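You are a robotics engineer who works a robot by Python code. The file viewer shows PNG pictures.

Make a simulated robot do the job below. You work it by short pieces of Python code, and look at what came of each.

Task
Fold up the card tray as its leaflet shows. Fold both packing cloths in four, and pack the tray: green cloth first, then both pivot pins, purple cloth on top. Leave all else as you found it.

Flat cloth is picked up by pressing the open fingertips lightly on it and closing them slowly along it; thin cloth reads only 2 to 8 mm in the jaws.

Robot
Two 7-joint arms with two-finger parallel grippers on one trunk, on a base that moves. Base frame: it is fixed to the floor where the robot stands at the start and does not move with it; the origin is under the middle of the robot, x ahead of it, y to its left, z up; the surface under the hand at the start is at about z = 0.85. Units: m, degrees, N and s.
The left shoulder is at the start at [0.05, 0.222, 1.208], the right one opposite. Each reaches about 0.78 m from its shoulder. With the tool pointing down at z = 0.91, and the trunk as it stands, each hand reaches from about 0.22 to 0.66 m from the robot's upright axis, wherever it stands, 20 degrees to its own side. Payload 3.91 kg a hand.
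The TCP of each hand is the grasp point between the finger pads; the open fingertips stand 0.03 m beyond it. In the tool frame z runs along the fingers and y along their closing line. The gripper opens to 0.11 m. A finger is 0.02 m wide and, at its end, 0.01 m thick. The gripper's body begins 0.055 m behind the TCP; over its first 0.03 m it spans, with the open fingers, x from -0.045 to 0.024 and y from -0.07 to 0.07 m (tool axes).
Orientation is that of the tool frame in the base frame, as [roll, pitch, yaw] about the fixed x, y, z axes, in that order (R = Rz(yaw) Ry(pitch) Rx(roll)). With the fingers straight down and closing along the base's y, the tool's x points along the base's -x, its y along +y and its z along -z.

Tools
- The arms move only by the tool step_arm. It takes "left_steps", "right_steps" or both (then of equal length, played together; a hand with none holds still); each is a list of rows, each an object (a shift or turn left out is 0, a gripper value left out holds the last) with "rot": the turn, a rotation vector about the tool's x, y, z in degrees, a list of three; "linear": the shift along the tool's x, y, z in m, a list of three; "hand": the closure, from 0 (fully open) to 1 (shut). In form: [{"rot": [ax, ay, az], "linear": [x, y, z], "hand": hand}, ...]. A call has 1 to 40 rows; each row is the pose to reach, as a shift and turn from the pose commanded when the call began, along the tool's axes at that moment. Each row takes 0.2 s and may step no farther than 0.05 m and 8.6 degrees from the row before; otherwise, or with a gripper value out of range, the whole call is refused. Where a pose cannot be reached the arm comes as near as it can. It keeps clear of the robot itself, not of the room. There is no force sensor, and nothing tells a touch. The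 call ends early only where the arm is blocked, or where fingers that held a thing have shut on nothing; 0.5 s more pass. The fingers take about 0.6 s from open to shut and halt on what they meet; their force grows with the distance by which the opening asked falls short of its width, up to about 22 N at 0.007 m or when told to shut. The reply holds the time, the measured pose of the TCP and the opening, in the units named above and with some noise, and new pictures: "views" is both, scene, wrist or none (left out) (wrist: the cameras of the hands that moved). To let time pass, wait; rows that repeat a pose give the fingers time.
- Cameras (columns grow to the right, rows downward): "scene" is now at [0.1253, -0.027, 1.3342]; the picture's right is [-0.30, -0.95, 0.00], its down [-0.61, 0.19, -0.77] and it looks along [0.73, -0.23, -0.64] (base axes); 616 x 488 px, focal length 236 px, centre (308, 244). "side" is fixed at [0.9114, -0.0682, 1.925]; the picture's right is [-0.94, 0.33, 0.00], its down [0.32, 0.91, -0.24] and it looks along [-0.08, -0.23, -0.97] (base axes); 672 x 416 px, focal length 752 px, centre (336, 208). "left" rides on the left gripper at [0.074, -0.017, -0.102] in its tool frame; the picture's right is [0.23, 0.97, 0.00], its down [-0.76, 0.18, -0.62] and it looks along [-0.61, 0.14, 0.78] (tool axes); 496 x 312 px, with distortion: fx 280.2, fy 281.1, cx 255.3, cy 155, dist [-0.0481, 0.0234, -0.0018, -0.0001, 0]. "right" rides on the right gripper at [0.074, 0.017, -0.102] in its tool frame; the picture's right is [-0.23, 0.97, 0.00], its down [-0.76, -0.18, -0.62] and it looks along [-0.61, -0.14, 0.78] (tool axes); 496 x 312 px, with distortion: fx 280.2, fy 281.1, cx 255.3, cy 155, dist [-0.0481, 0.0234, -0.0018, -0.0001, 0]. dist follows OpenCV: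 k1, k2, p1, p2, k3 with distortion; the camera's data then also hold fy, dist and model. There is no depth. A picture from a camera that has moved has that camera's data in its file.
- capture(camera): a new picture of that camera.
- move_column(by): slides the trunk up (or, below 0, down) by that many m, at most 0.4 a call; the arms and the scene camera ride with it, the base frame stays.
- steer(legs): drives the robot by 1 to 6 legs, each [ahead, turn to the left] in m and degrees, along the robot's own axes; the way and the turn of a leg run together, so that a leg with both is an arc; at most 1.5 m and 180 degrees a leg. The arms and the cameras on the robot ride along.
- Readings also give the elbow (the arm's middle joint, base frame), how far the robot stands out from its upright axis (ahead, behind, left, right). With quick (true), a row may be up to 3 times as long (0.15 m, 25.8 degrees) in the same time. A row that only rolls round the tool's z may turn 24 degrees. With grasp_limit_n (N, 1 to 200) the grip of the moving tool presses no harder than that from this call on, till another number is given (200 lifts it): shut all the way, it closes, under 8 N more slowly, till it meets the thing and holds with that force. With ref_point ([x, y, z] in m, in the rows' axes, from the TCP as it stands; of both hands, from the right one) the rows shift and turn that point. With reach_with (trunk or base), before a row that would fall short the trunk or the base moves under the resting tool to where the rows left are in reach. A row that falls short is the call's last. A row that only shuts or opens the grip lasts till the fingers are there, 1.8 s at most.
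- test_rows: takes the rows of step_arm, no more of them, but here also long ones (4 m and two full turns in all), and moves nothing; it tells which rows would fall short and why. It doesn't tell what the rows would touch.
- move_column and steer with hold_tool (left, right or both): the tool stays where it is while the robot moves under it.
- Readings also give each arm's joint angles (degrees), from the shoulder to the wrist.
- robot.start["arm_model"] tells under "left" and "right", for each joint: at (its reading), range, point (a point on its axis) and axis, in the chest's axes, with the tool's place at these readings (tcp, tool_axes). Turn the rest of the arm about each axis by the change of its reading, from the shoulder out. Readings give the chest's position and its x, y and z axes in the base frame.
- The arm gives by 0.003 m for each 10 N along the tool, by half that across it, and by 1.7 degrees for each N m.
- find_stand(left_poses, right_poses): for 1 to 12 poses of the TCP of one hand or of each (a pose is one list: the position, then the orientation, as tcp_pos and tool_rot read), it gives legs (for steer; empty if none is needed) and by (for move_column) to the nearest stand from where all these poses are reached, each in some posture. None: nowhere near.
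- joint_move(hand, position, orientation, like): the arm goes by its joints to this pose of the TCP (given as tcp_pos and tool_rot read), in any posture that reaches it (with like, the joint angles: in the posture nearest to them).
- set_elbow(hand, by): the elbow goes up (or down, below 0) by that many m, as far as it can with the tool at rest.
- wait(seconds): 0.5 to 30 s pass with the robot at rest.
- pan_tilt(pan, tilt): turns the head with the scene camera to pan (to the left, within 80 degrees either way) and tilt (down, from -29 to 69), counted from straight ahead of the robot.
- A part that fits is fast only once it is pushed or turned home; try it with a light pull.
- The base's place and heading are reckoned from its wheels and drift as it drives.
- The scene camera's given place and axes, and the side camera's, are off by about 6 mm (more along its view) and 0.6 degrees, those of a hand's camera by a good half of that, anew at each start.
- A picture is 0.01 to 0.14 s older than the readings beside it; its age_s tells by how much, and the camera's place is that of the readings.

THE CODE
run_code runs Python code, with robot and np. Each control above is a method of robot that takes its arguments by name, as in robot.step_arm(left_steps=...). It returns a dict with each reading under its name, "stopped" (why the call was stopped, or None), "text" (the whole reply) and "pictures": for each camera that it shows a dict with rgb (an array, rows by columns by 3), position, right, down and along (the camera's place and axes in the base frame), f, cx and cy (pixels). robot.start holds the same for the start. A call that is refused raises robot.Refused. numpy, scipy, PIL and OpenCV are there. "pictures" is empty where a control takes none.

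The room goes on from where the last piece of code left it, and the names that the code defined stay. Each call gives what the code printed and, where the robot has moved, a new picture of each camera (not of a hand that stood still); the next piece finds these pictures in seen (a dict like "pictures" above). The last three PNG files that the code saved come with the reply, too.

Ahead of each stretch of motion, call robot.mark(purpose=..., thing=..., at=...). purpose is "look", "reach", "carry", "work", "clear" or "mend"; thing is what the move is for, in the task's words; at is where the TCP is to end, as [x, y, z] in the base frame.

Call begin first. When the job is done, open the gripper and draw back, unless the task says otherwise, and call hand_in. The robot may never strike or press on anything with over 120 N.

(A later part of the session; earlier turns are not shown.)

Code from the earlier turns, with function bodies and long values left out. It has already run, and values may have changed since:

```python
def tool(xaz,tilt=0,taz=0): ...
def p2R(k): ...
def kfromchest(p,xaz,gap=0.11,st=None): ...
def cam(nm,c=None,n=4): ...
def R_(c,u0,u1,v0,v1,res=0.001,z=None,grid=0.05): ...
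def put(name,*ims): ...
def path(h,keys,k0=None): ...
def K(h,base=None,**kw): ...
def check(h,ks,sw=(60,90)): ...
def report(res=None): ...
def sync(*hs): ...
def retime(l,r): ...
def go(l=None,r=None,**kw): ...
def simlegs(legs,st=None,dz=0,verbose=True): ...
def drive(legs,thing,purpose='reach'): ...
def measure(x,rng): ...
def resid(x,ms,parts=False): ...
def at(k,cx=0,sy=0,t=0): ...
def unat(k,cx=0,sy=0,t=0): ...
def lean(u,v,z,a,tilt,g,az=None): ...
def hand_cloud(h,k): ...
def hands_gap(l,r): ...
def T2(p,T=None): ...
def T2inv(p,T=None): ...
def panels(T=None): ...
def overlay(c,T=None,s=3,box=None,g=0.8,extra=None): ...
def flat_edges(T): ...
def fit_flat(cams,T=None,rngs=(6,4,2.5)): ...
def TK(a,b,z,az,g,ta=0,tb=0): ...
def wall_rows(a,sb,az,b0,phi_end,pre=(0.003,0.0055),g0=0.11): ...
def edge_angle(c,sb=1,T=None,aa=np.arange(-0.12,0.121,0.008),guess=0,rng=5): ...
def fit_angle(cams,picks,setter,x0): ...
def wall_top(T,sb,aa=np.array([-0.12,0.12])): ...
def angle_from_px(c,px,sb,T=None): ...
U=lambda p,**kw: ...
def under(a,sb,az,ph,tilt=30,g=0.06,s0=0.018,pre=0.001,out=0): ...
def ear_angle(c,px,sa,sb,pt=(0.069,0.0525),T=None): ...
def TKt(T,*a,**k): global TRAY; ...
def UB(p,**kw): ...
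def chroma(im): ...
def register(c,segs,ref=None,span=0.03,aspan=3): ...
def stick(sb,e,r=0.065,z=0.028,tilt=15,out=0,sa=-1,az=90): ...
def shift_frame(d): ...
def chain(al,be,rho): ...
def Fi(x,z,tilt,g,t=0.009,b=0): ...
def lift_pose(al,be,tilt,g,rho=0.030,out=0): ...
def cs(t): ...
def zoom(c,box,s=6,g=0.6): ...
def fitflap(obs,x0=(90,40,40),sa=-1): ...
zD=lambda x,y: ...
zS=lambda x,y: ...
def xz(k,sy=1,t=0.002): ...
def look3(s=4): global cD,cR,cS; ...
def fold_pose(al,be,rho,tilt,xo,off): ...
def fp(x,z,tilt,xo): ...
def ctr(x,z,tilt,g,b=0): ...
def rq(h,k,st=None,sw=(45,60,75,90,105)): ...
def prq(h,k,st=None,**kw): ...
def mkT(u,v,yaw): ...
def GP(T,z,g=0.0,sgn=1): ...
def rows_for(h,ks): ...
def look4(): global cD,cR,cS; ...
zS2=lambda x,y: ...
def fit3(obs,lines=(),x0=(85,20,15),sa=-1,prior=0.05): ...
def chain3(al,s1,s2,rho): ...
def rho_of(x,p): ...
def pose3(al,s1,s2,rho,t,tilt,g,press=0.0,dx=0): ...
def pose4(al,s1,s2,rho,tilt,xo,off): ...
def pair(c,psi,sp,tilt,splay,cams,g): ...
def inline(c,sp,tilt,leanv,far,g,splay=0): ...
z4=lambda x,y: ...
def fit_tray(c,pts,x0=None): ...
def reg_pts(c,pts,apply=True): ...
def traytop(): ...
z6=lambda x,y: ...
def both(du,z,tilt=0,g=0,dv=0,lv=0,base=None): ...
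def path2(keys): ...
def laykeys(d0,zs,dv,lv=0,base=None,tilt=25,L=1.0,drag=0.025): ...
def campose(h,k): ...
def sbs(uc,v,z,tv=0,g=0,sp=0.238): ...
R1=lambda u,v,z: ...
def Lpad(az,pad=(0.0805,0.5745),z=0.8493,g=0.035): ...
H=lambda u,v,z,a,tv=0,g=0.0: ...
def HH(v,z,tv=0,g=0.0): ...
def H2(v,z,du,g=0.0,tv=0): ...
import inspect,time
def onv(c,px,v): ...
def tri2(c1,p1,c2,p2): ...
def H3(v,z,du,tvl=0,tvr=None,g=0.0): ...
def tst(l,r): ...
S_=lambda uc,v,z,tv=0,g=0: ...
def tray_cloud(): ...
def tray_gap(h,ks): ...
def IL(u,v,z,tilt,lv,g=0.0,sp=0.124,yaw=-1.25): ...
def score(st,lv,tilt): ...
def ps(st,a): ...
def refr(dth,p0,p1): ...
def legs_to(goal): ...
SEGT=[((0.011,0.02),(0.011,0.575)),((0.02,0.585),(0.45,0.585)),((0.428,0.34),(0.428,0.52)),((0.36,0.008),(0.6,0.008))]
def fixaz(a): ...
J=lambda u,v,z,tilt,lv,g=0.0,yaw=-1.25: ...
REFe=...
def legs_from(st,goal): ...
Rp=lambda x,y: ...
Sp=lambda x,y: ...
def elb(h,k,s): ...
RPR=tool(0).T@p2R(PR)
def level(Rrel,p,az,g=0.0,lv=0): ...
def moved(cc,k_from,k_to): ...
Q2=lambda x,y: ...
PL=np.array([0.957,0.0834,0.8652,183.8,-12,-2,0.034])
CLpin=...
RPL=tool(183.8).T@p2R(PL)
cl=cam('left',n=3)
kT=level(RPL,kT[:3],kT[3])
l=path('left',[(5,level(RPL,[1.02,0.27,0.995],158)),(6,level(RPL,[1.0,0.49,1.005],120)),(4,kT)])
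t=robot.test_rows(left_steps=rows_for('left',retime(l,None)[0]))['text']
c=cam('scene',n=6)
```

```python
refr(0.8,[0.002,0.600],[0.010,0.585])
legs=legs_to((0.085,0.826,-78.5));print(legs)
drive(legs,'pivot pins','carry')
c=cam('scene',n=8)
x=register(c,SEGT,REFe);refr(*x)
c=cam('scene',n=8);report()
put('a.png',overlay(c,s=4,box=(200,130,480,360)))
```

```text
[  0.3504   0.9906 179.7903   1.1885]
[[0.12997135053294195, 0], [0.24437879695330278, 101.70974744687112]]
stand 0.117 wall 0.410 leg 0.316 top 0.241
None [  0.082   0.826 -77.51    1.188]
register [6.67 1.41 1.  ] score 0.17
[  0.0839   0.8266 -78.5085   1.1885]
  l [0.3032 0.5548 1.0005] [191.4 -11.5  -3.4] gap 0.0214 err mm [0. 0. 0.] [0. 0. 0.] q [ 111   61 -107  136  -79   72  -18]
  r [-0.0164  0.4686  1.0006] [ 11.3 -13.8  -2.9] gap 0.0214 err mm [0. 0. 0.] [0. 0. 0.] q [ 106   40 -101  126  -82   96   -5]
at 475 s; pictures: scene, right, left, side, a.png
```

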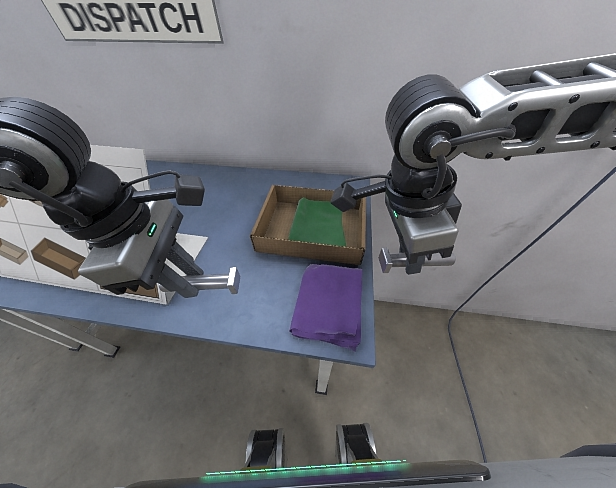

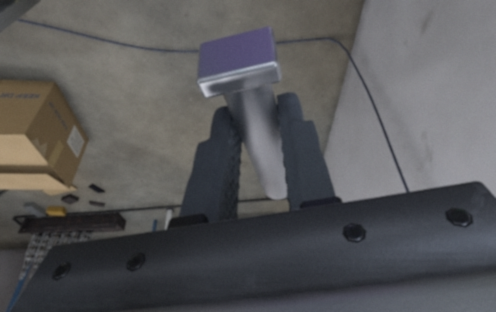

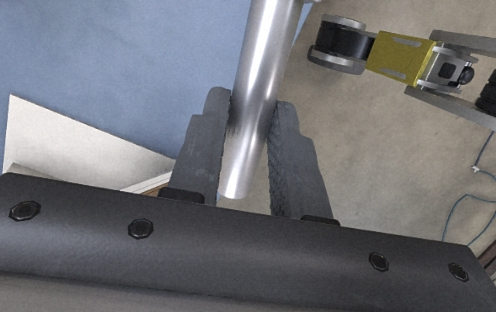

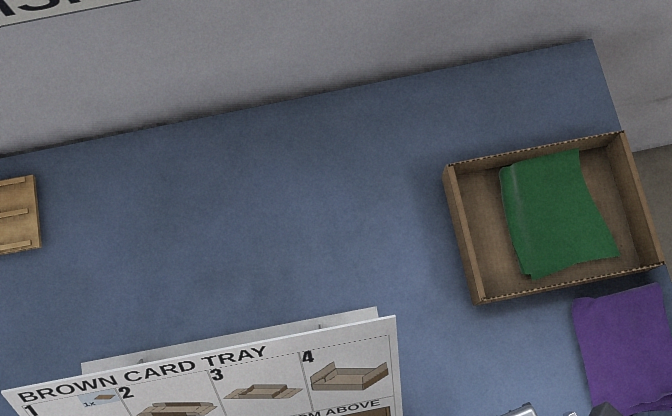

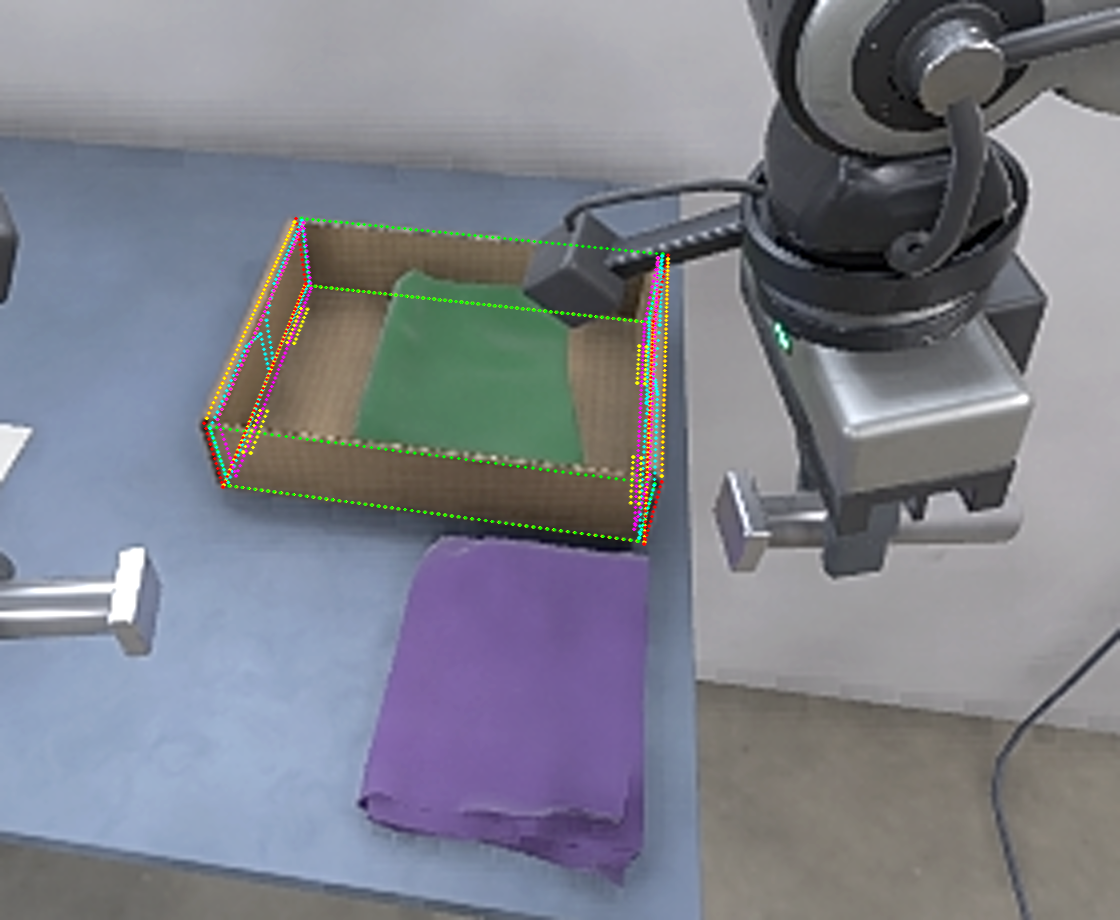

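```python
for lv in(0,4,8):
    print(lv);prq('right',level(RPR,[0.157,0.242,0.864],0,0,lv),sw=(95,));prq('left',level(RPL,[0.157,0.297,0.866],180,0,lv),sw=(95,))
    prq('right',level(RPR,[0.157,0.297,0.864],0,0,lv),sw=(95,));prq('left',level(RPL,[0.157,0.242,0.866],180,0,lv),sw=(95,))
```

```text
0
   r [0.157 0.242 0.864 0.   ] none
   l [  0.157   0.297   0.866 180.   ] m25 sw95 q[ 82   3 -99  53 -82  69 -53] stand0.093 wall0.241 chest0.183
   r [0.157 0.297 0.864 0.   ] m18 sw95 q[  81   -5 -100   42  -97   90  -30] stand0.189 wall0.239 chest0.170
   l [  0.157   0.242   0.866 180.   ] none
4
   r [ 0.157  0.242  0.864 -0.491] none
   l [  0.157   0.297   0.866 179.575] m28 sw95 q[ 82   6 -99  60 -86  65 -49] stand0.088 wall0.249 chest0.188
   r [ 0.157  0.297  0.864 -0.491] m20 sw95 q[  81   -3 -100   49 -100   88  -24] stand0.185 wall0.247 chest0.174
   l [  0.157   0.242   0.866 179.575] m12 sw95 q[ 80 -10 -99  24 -78  69 -70] stand0.127 wall0.194 chest0.163
8
   r [ 0.157  0.242  0.864 -0.984] m10 sw95 q[  80  -12  -99   24 -103   84  -38] stand0.199 wall0.199 chest0.160
   l [  0.157   0.297   0.866 179.15 ] m31 sw95 q[  82    8 -100   66  -91   62  -45] stand0.086 wall0.257 chest0.192
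   r [ 0.157  0.297  0.864 -0.984] m22 sw95 q[  81   -1 -100   55 -104   87  -19] stand0.181 wall0.254 chest0.177
   l [  0.157   0.242   0.866 179.15 ] m19 sw95 q[ 81  -4 -99  38 -83  64 -62] stand0.108 wall0.202 chest0.172
at 475 s; pictures: none, as the robot has not moved
```

```python
DL=level(RPL,[0.157,0.242,0.8675],179,0,6)
l=path('left',[(6,level(RPL,[0.215,0.36,0.99],185,0,3)),(4,K('left',DL,z=0.925,dv=0.012,du=0.008)),(2,K('left',DL,z=0.886)),(3,DL)])
print(tray_gap('left',l))
if tst(l,None):
    go(l,None,purpose=('carry','pivot pin'))
    cl=cam('left',n=3);c=cam('scene',n=3)
    put('a.png',zoom(cl,(0,0,496,312),2.5,0.8))
```

```text
0.038596555504315705
gap 0.05
left: stand 0.081 wall 0.197 chest 0.123 jointmargin 10 step 0.047/2.2 n=15
every row is in reach
  l [0.1557 0.2424 0.8678] [178.2 -12.1  -6.7] gap 0.0214 err mm [-1.3  0.4  0.3] [-0.1  0.   0.2] q [  82   -7 -102   32  -77   66  -67]
  r [-0.0164  0.4681  1.0003] [ 11.2 -13.8  -2.7] gap 0.0214 err mm [ 0.  -0.5 -0.3] [-0.1 -0.   0.1] q [ 106   40 -101  126  -82   96   -5]
at 479 s; pictures: scene, left, side, a.png
```

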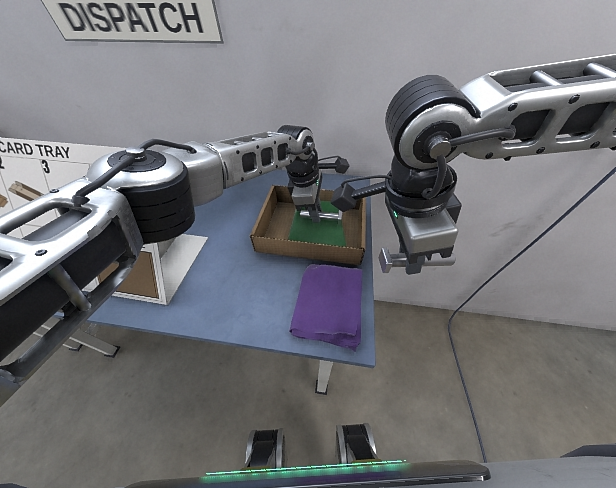

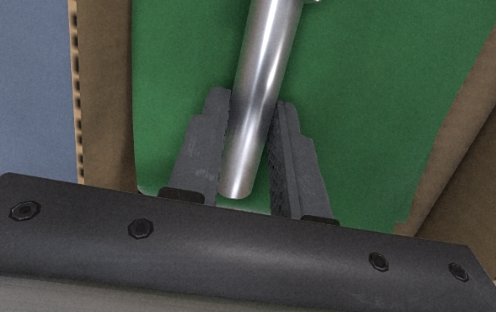

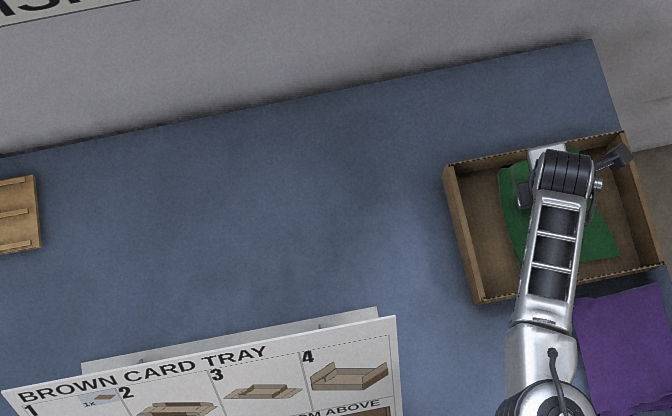

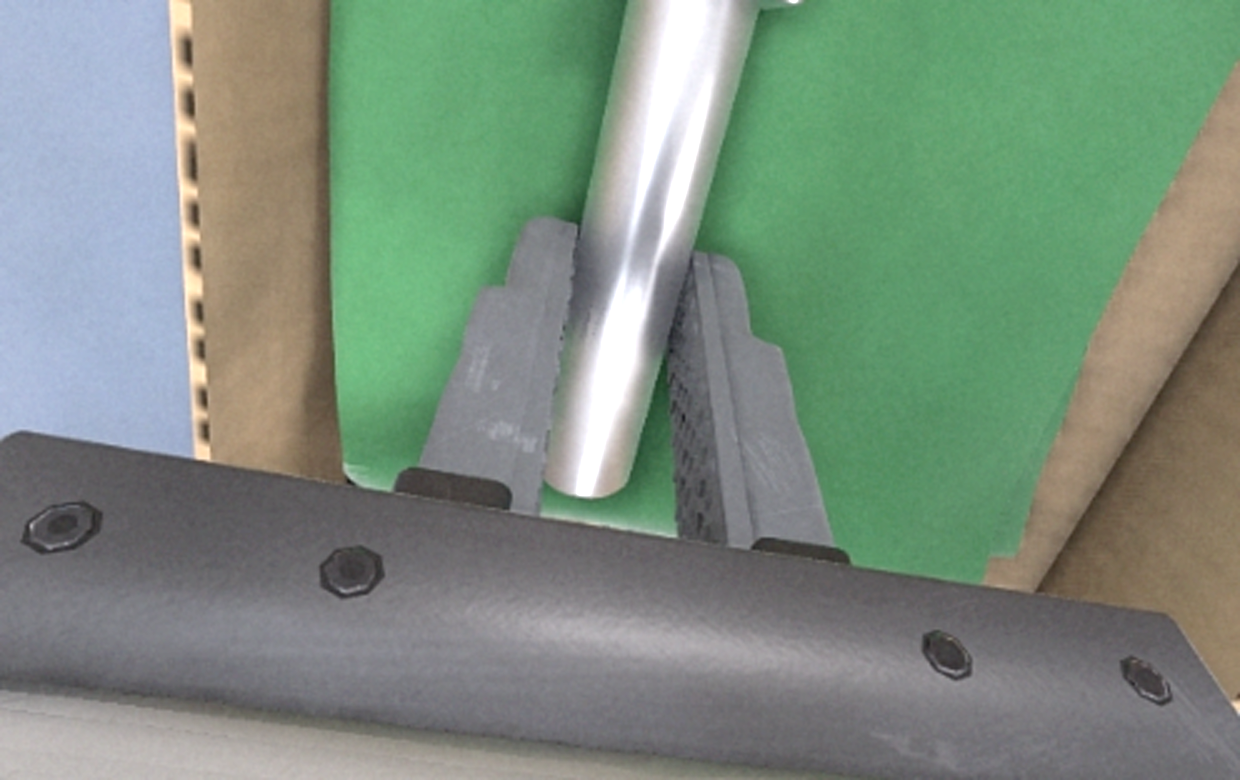

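```python
l=path('left',[(1,K('left',DL,dz=-0.002)),(2,K('left',DL,dz=-0.002,g=0.034)),(3,K('left',DL,z=0.93,dv=0.008,du=0.012,g=0.036))])
go(l,None,purpose=('clear','pivot pin'))
DR=level(RPR,[0.156,0.298,0.8635],-1,0,1)
WL=H(0.275,0.535,0.95,95,0,0.036)
l=path('left',[(5,np.array([0.27,0.40,0.975,160,-5,-3,0.036])),(10,WL),(2,WL)])
r=path('right',[(4,level(RPR,[-0.005,0.40,1.0],8)),(5,level(RPR,[0.125,0.31,0.965],1)),(3,K('right',DR,z=0.912)),(2,K('right',DR,z=0.879)),(3,DR)])
print(tray_gap('right',r),tray_gap('left',l))
if tst(l,r):
    go(l,r,purpose=('carry','pivot pin','r'))
    cr=cam('right',n=3)
    put('a.png',zoom(cr,(0,0,496,312),2.5,0.8))
```

```text
l [0.1686 0.2507 0.9308] [178.3 -12.   -6.9] gap 0.0365 err mm [-0.4  0.7  0.8] [-0.   0.1  0. ] q [  90    0 -101   46  -76   70  -60]
  r [-0.0165  0.4683  1.0004] [ 11.2 -13.8  -2.7] gap 0.0214 err mm [-0.  -0.3 -0.2] [-0.1 -0.   0.1] q [ 106   40 -101  126  -82   96   -5]
0.027983667135836866 0.04501626661338829
gap 0.024
left: stand 0.069 wall 0.217 chest 0.100 jointmargin 15 step 0.045/7.9 n=18
right: stand 0.174 wall 0.242 chest 0.140 jointmargin 9 step 0.037/1.5 n=18
every row is in reach
  l [0.2745 0.5356 0.95  ] [95.1 -0.1 -0. ] gap 0.0365 err mm [-0.5  0.6  0. ] [ 0.1 -0.1 -0. ] q [ 104   42 -109  129  -88   76 -101]
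  r [0.1566 0.2984 0.863 ] [ -1.3 -13.9  -0.6] gap 0.0214 err mm [ 0.6  0.4 -0.5] [-0.2  0.1  0.2] q [  84   -4 -106   45  -91   87  -27]
at 484 s; pictures: scene, right, left, side, a.png
```

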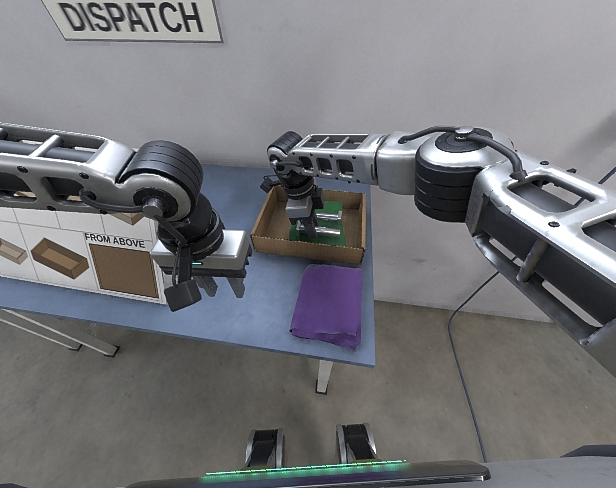

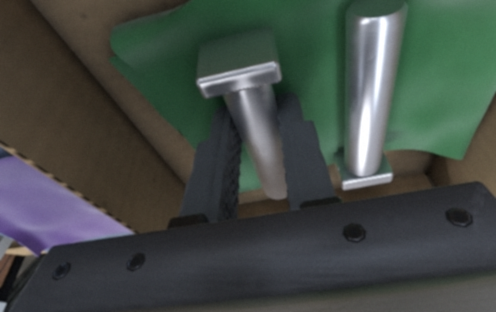

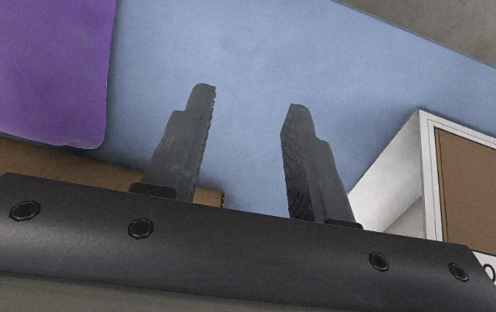

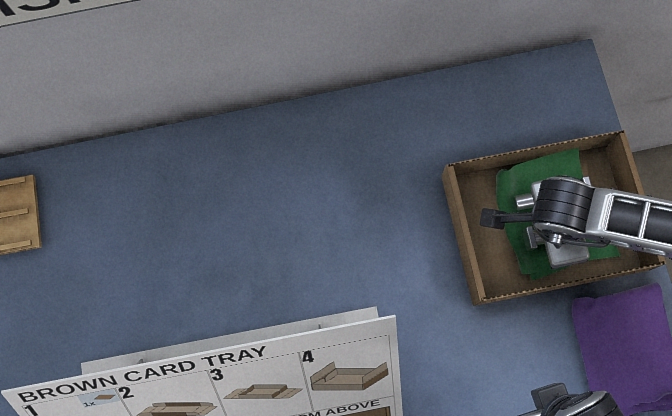

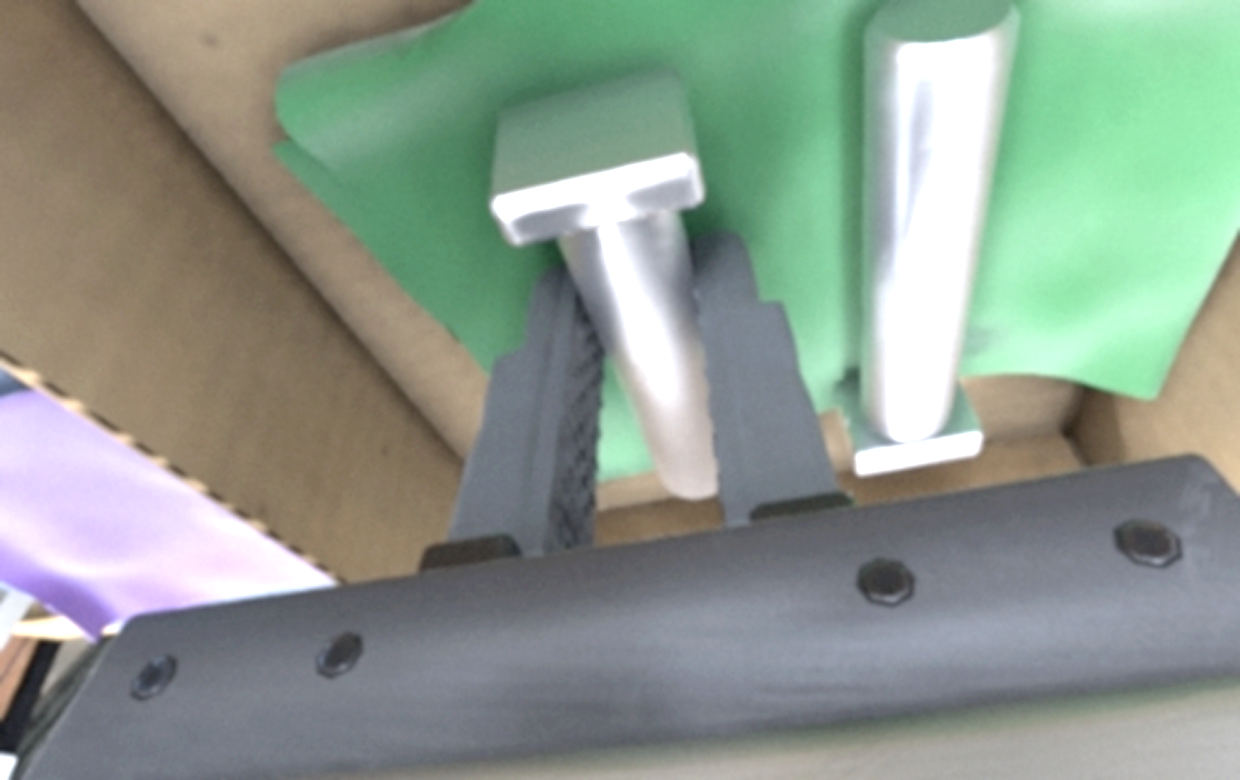

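```python
c=cam('scene',n=8);cl=cam('left',n=4);cs_=cam('side',n=6)
put('b.png',R_(c,0.0,0.22,0.36,0.6,0.0004,0.862,0.02),R_(cl,0.0,0.22,0.36,0.6,0.0004,0.862,0.02),R_(cs_,0.0,0.22,0.36,0.6,0.0004,0.862,0.02))
r=path('right',[(1,K('right',DR,dz=-0.0012)),(2,K('right',DR,dz=-0.0012,g=0.034)),(3,K('right',DR,z=0.935,dv=0.003,du=0.01,g=0.036)),(11,H(0.115,0.408,0.935,-88,0,0.036))])
print(tray_gap('right',r))
if tst(None,r):
    go(None,r,purpose=('clear','pivot pin'))
    cr=cam('right',n=3);c=cam('scene',n=6);cs_=cam('side',n=6)
    put('a.png',R_(cs_,0.0,0.34,0.14,0.42,0.0004,0.87,0.02))
    put('c.png',zoom(cr,(0,0,496,312),2.5,0.8))
```

```text
0.021016126572839643
gap 0.041
right: stand 0.160 wall 0.242 chest 0.156 jointmargin 17 step 0.034/8.2 n=19
every row is in reach
  l [0.2744 0.5357 0.9502] [95.1 -0.1 -0. ] gap 0.0365 err mm [-0.6  0.7  0.2] [ 0.1 -0.1 -0. ] q [ 104   42 -109  129  -88   76 -101]
  r [0.1156 0.4079 0.9355] [-88.    0.2  -0.1] gap 0.0365 err mm [ 0.6 -0.1  0.5] [-0.   0.2 -0.1] q [  94   24 -101  101  -88   80   86]
at 489 s; pictures: scene, right, side, b.png, a.png, c.png
```

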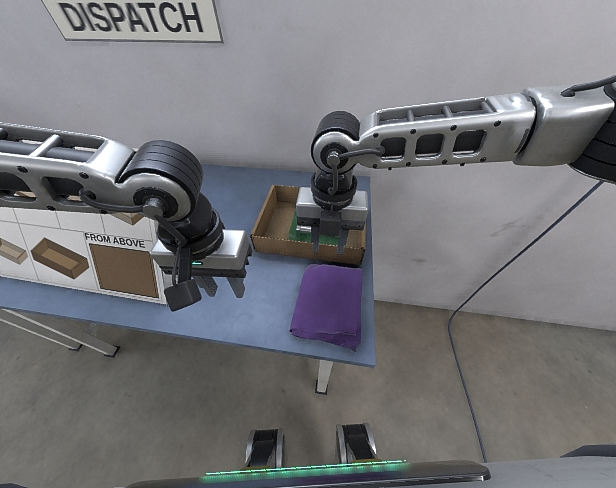

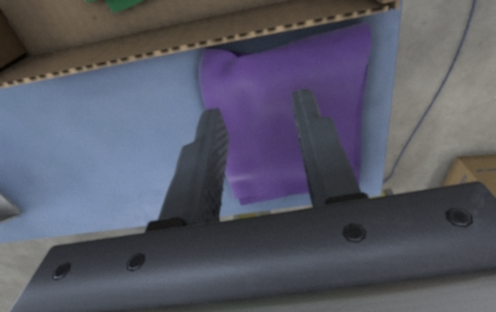

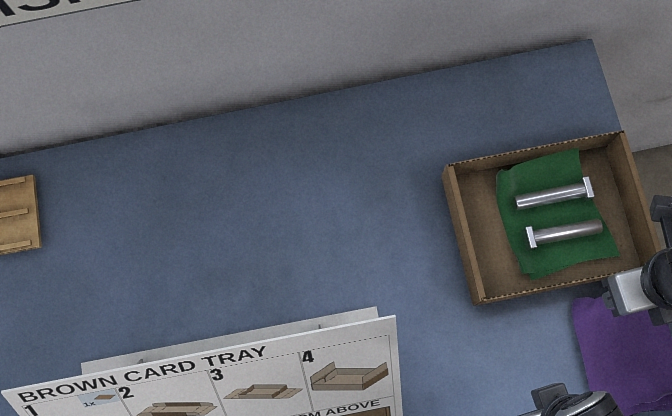

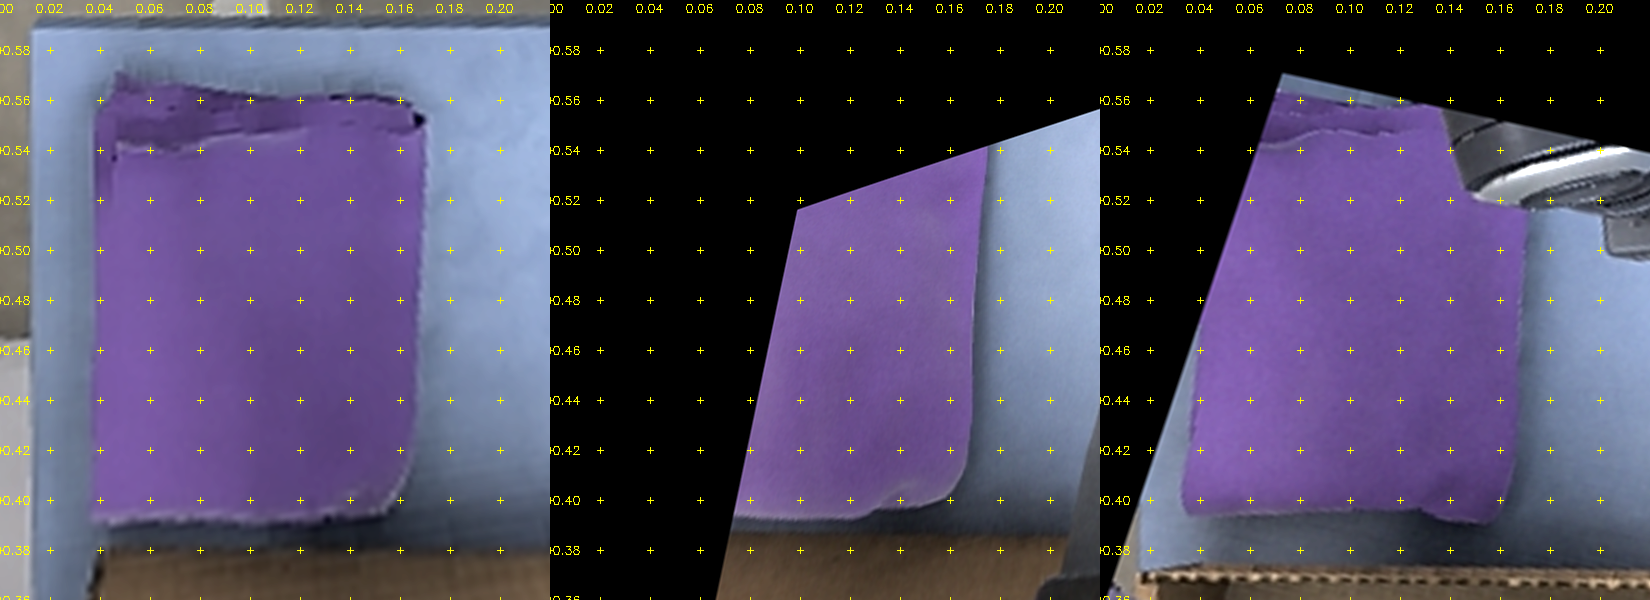

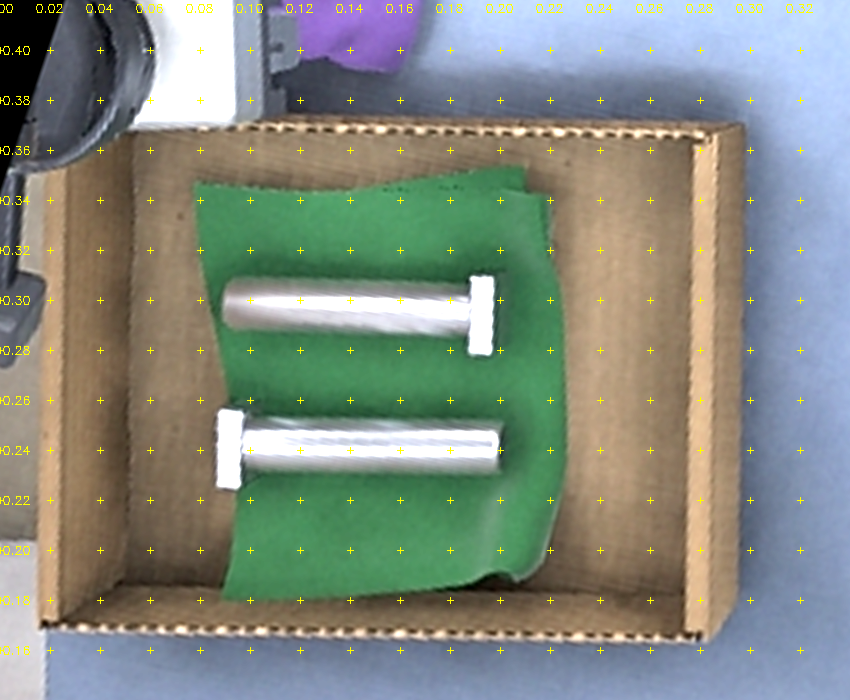

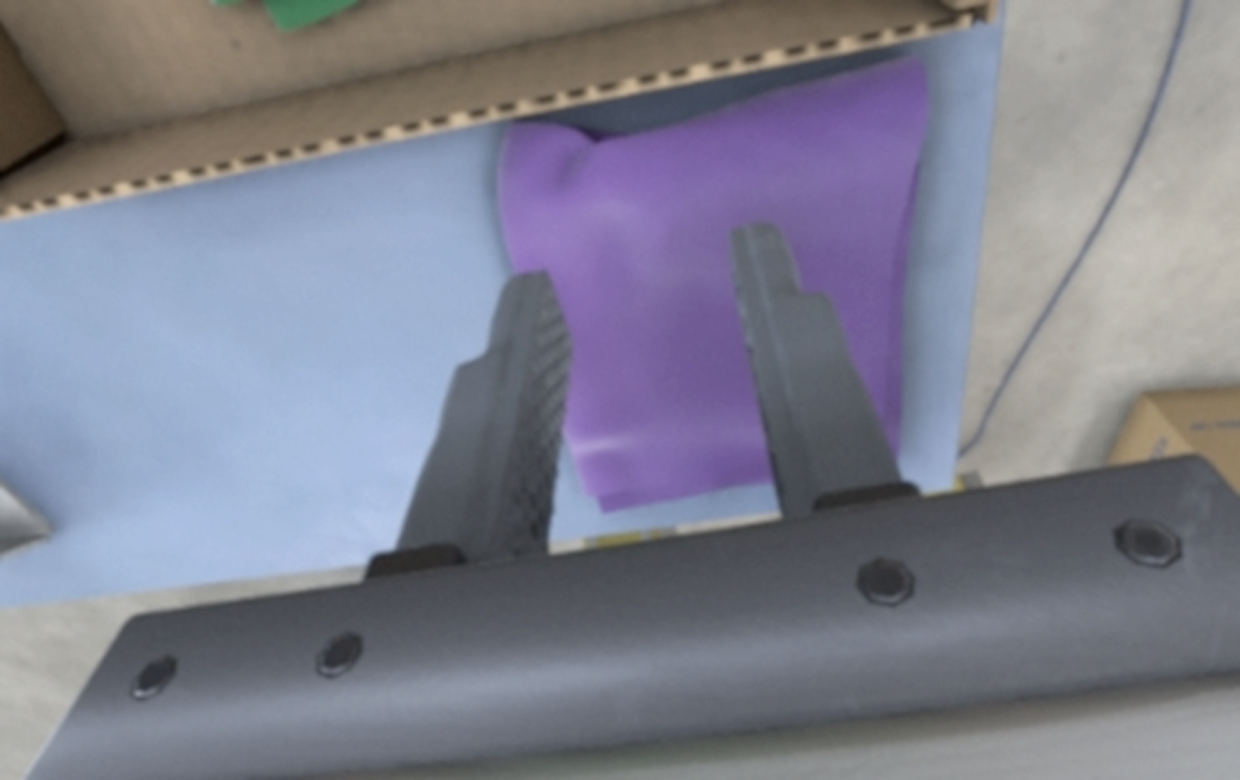

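```python
g0=0.041
KL0=H(0.1305,0.535,0.852,87.7,0,g0);KR0=H(0.1257,0.415,0.852,-92.3,0,g0)
l=path('left',[(6,K('left',KL0,du=0.01,z=0.895,dv=0.002)),(2,K('left',KL0,z=0.868)),(2,KL0)])
r=path('right',[(6,K('right',KR0,z=0.895,dv=-0.002)),(2,K('right',KR0,z=0.868)),(2,KR0)])
l=np.vstack([l,[K('left',KL0,g=g0*(1-i/9)) for i in range(1,10)]]);r=np.vstack([r,[K('right',KR0,g=g0*(1-i/9)) for i in range(1,10)]])
print(tray_gap('right',r))
if tst(l,r):
    go(l,r,purpose=('reach','purple cloth'))
    c=cam('scene',n=4);cr=cam('right',n=3);cl=cam('left',n=3)
    put('c.png',zoom(cl,(60,0,400,220),3,0.7),zoom(cr,(100,60,440,280),3,0.6))
    put('a.png',zoom(c,(270,250,390,365),8,0.6))
```

```text
0.02682840408567404
gap 0.03
left: stand 0.093 wall 0.510 chest 0.071 jointmargin 16 step 0.033/1.8 n=19
right: stand 0.224 wall 0.325 chest 0.173 jointmargin 28 step 0.014/1.0 n=19
every row is in reach
  l [0.1295 0.5359 0.8546] [87.6 -0.  -0.3] gap 0.0045 err mm [-1.   0.9  2.6] [-0.1 -0.  -0.3] q [  90    9 -113  113 -100   69  -88]
  r [0.1262 0.4154 0.855 ] [-92.4   0.1  -0.3] gap 0.0077 err mm [0.5 0.4 3. ] [-0.1  0.1 -0.3] q [  86   20 -107   97  -96   72   92]
at 499 s; pictures: scene, right, left, side, a.png
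```

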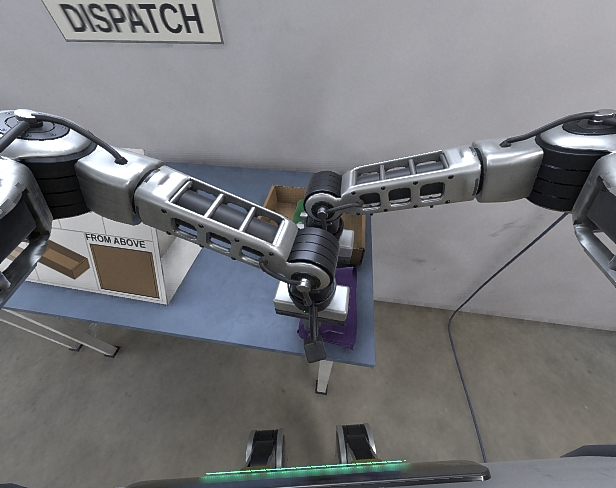

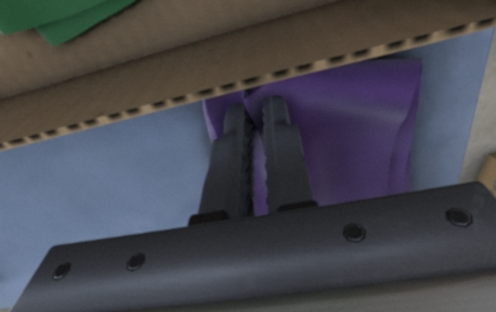

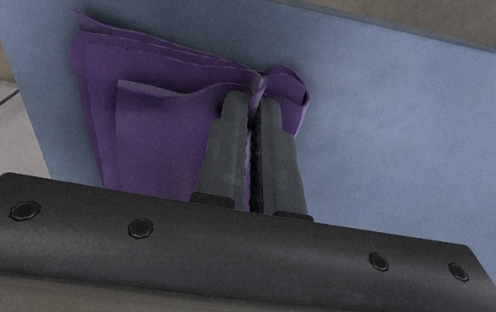

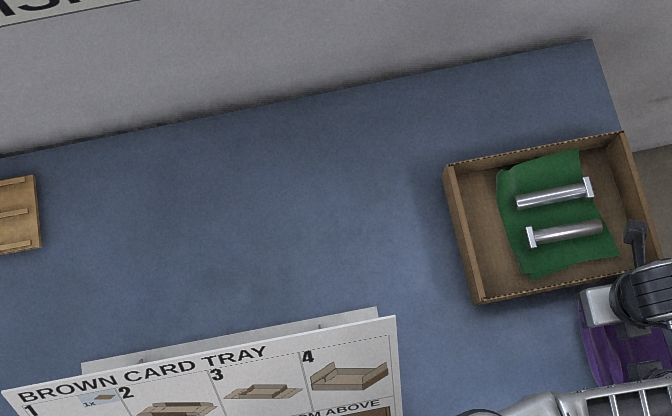

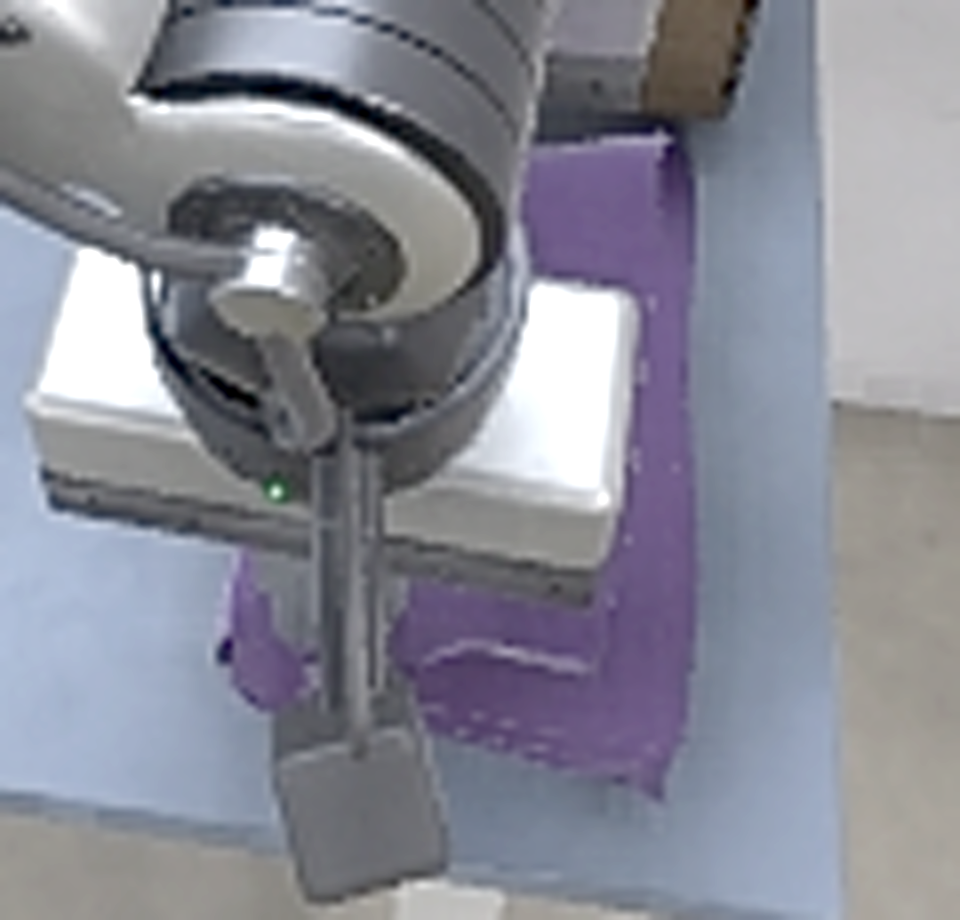

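```python
cl=cam('left',n=14);cr=cam('right',n=12)
put('a.png',zoom(cl,(190,45,330,150),10,0.6))
put('b.png',zoom(cr,(185,70,325,175),10,0.5))
put('c.png',R_(cl,0.02,0.18,0.49,0.59,0.00015,0.857,0.01))
```

```text
at 499 s; pictures: a.png, b.png, c.png
```

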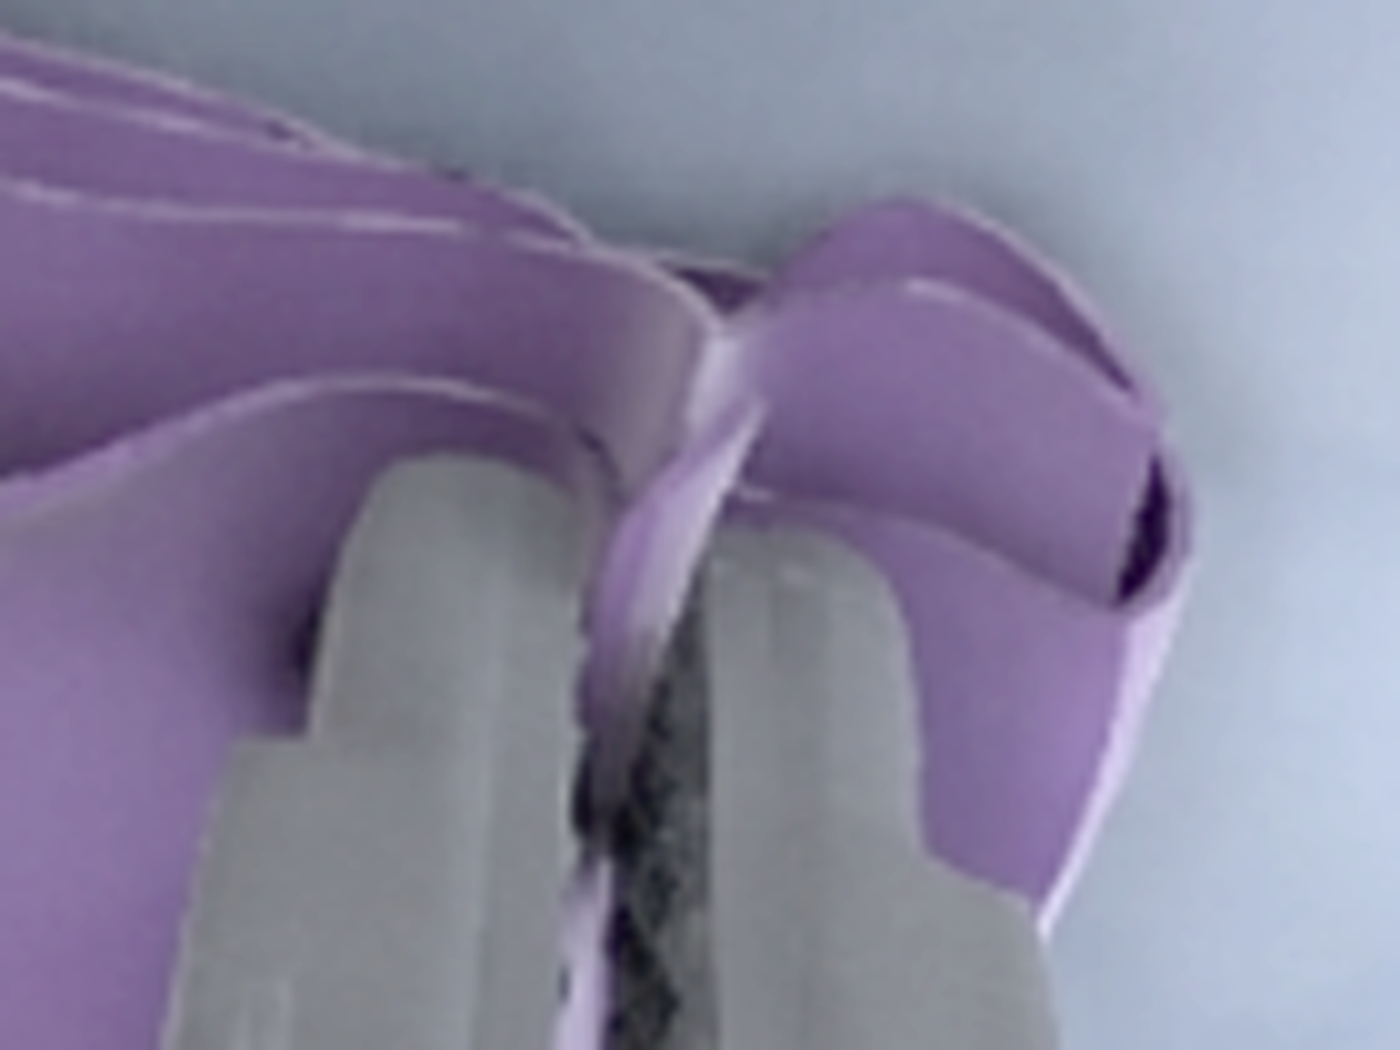

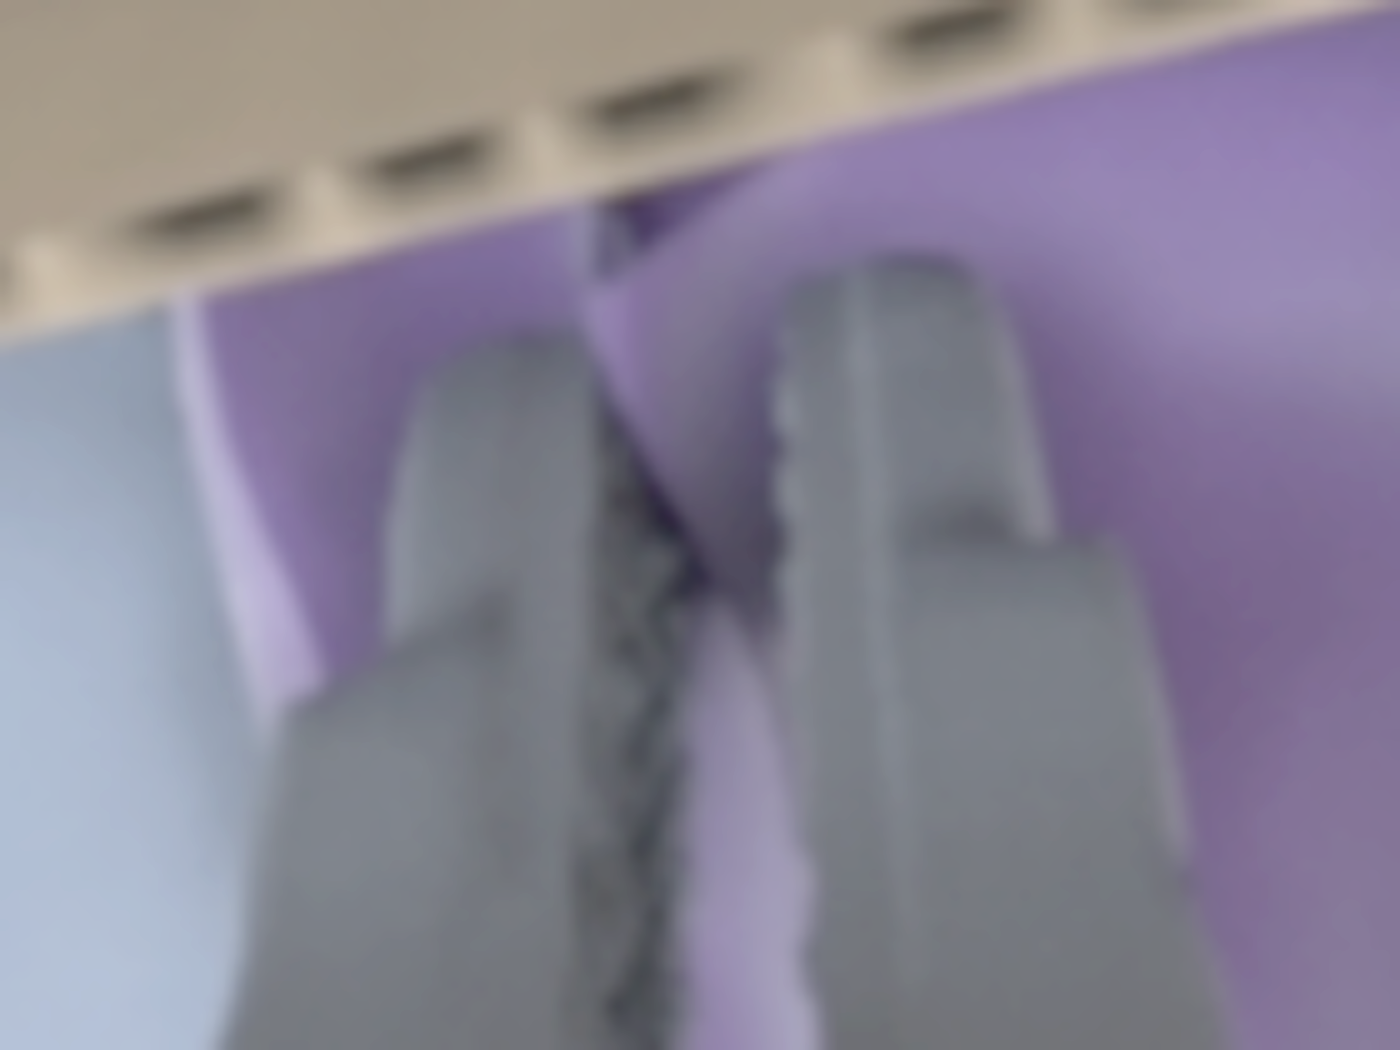

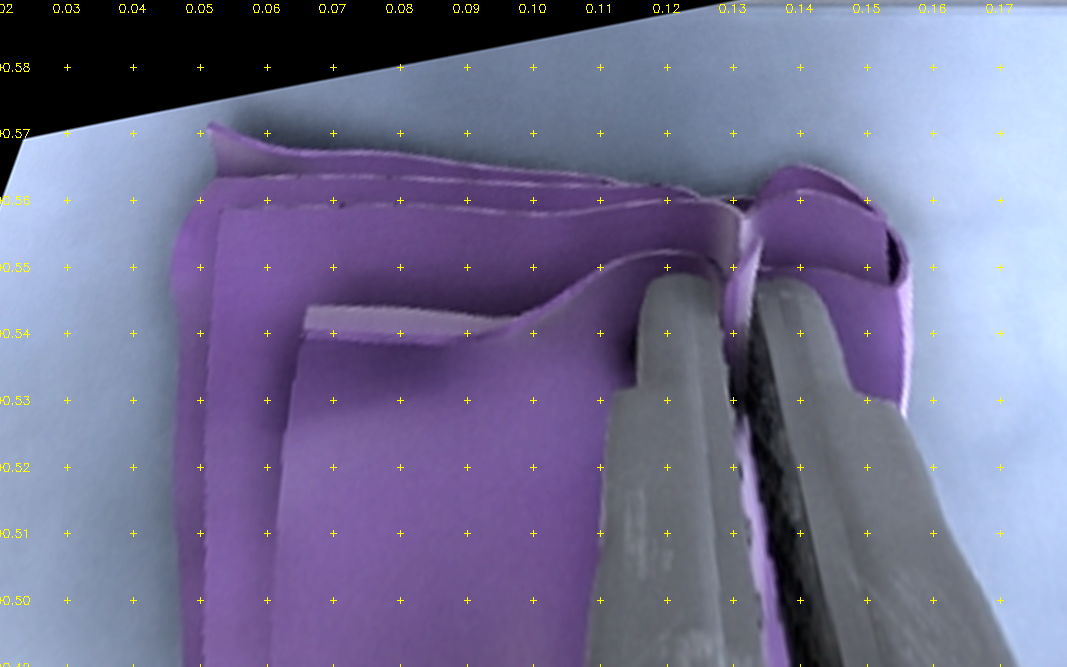

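```python
l,r=path2([(4,both(0.0,0.885))])
go(l,r,purpose=('carry','purple cloth'))
cl=cam('left',n=8);cr=cam('right',n=8)
put('a.png',zoom(cl,(100,0,360,160),6,0.6))
put('b.png',zoom(cr,(170,0,430,190),5,0.5))
```

```text
l [0.1302 0.5353 0.8851] [87.6 -0.1 -0.3] gap 0.0045 err mm [-0.3  0.3  0.1] [-0.1 -0.1 -0.3] q [  93   10 -109  115  -96   72  -89]
  r [0.126  0.4151 0.8849] [-92.4   0.    0.3] gap 0.0022 err mm [ 0.3  0.1 -0.1] [-0.1  0.   0.3] q [  89   21 -105   98  -93   75   92]
at 501 s; pictures: scene, right, left, side, a.png, b.png
```

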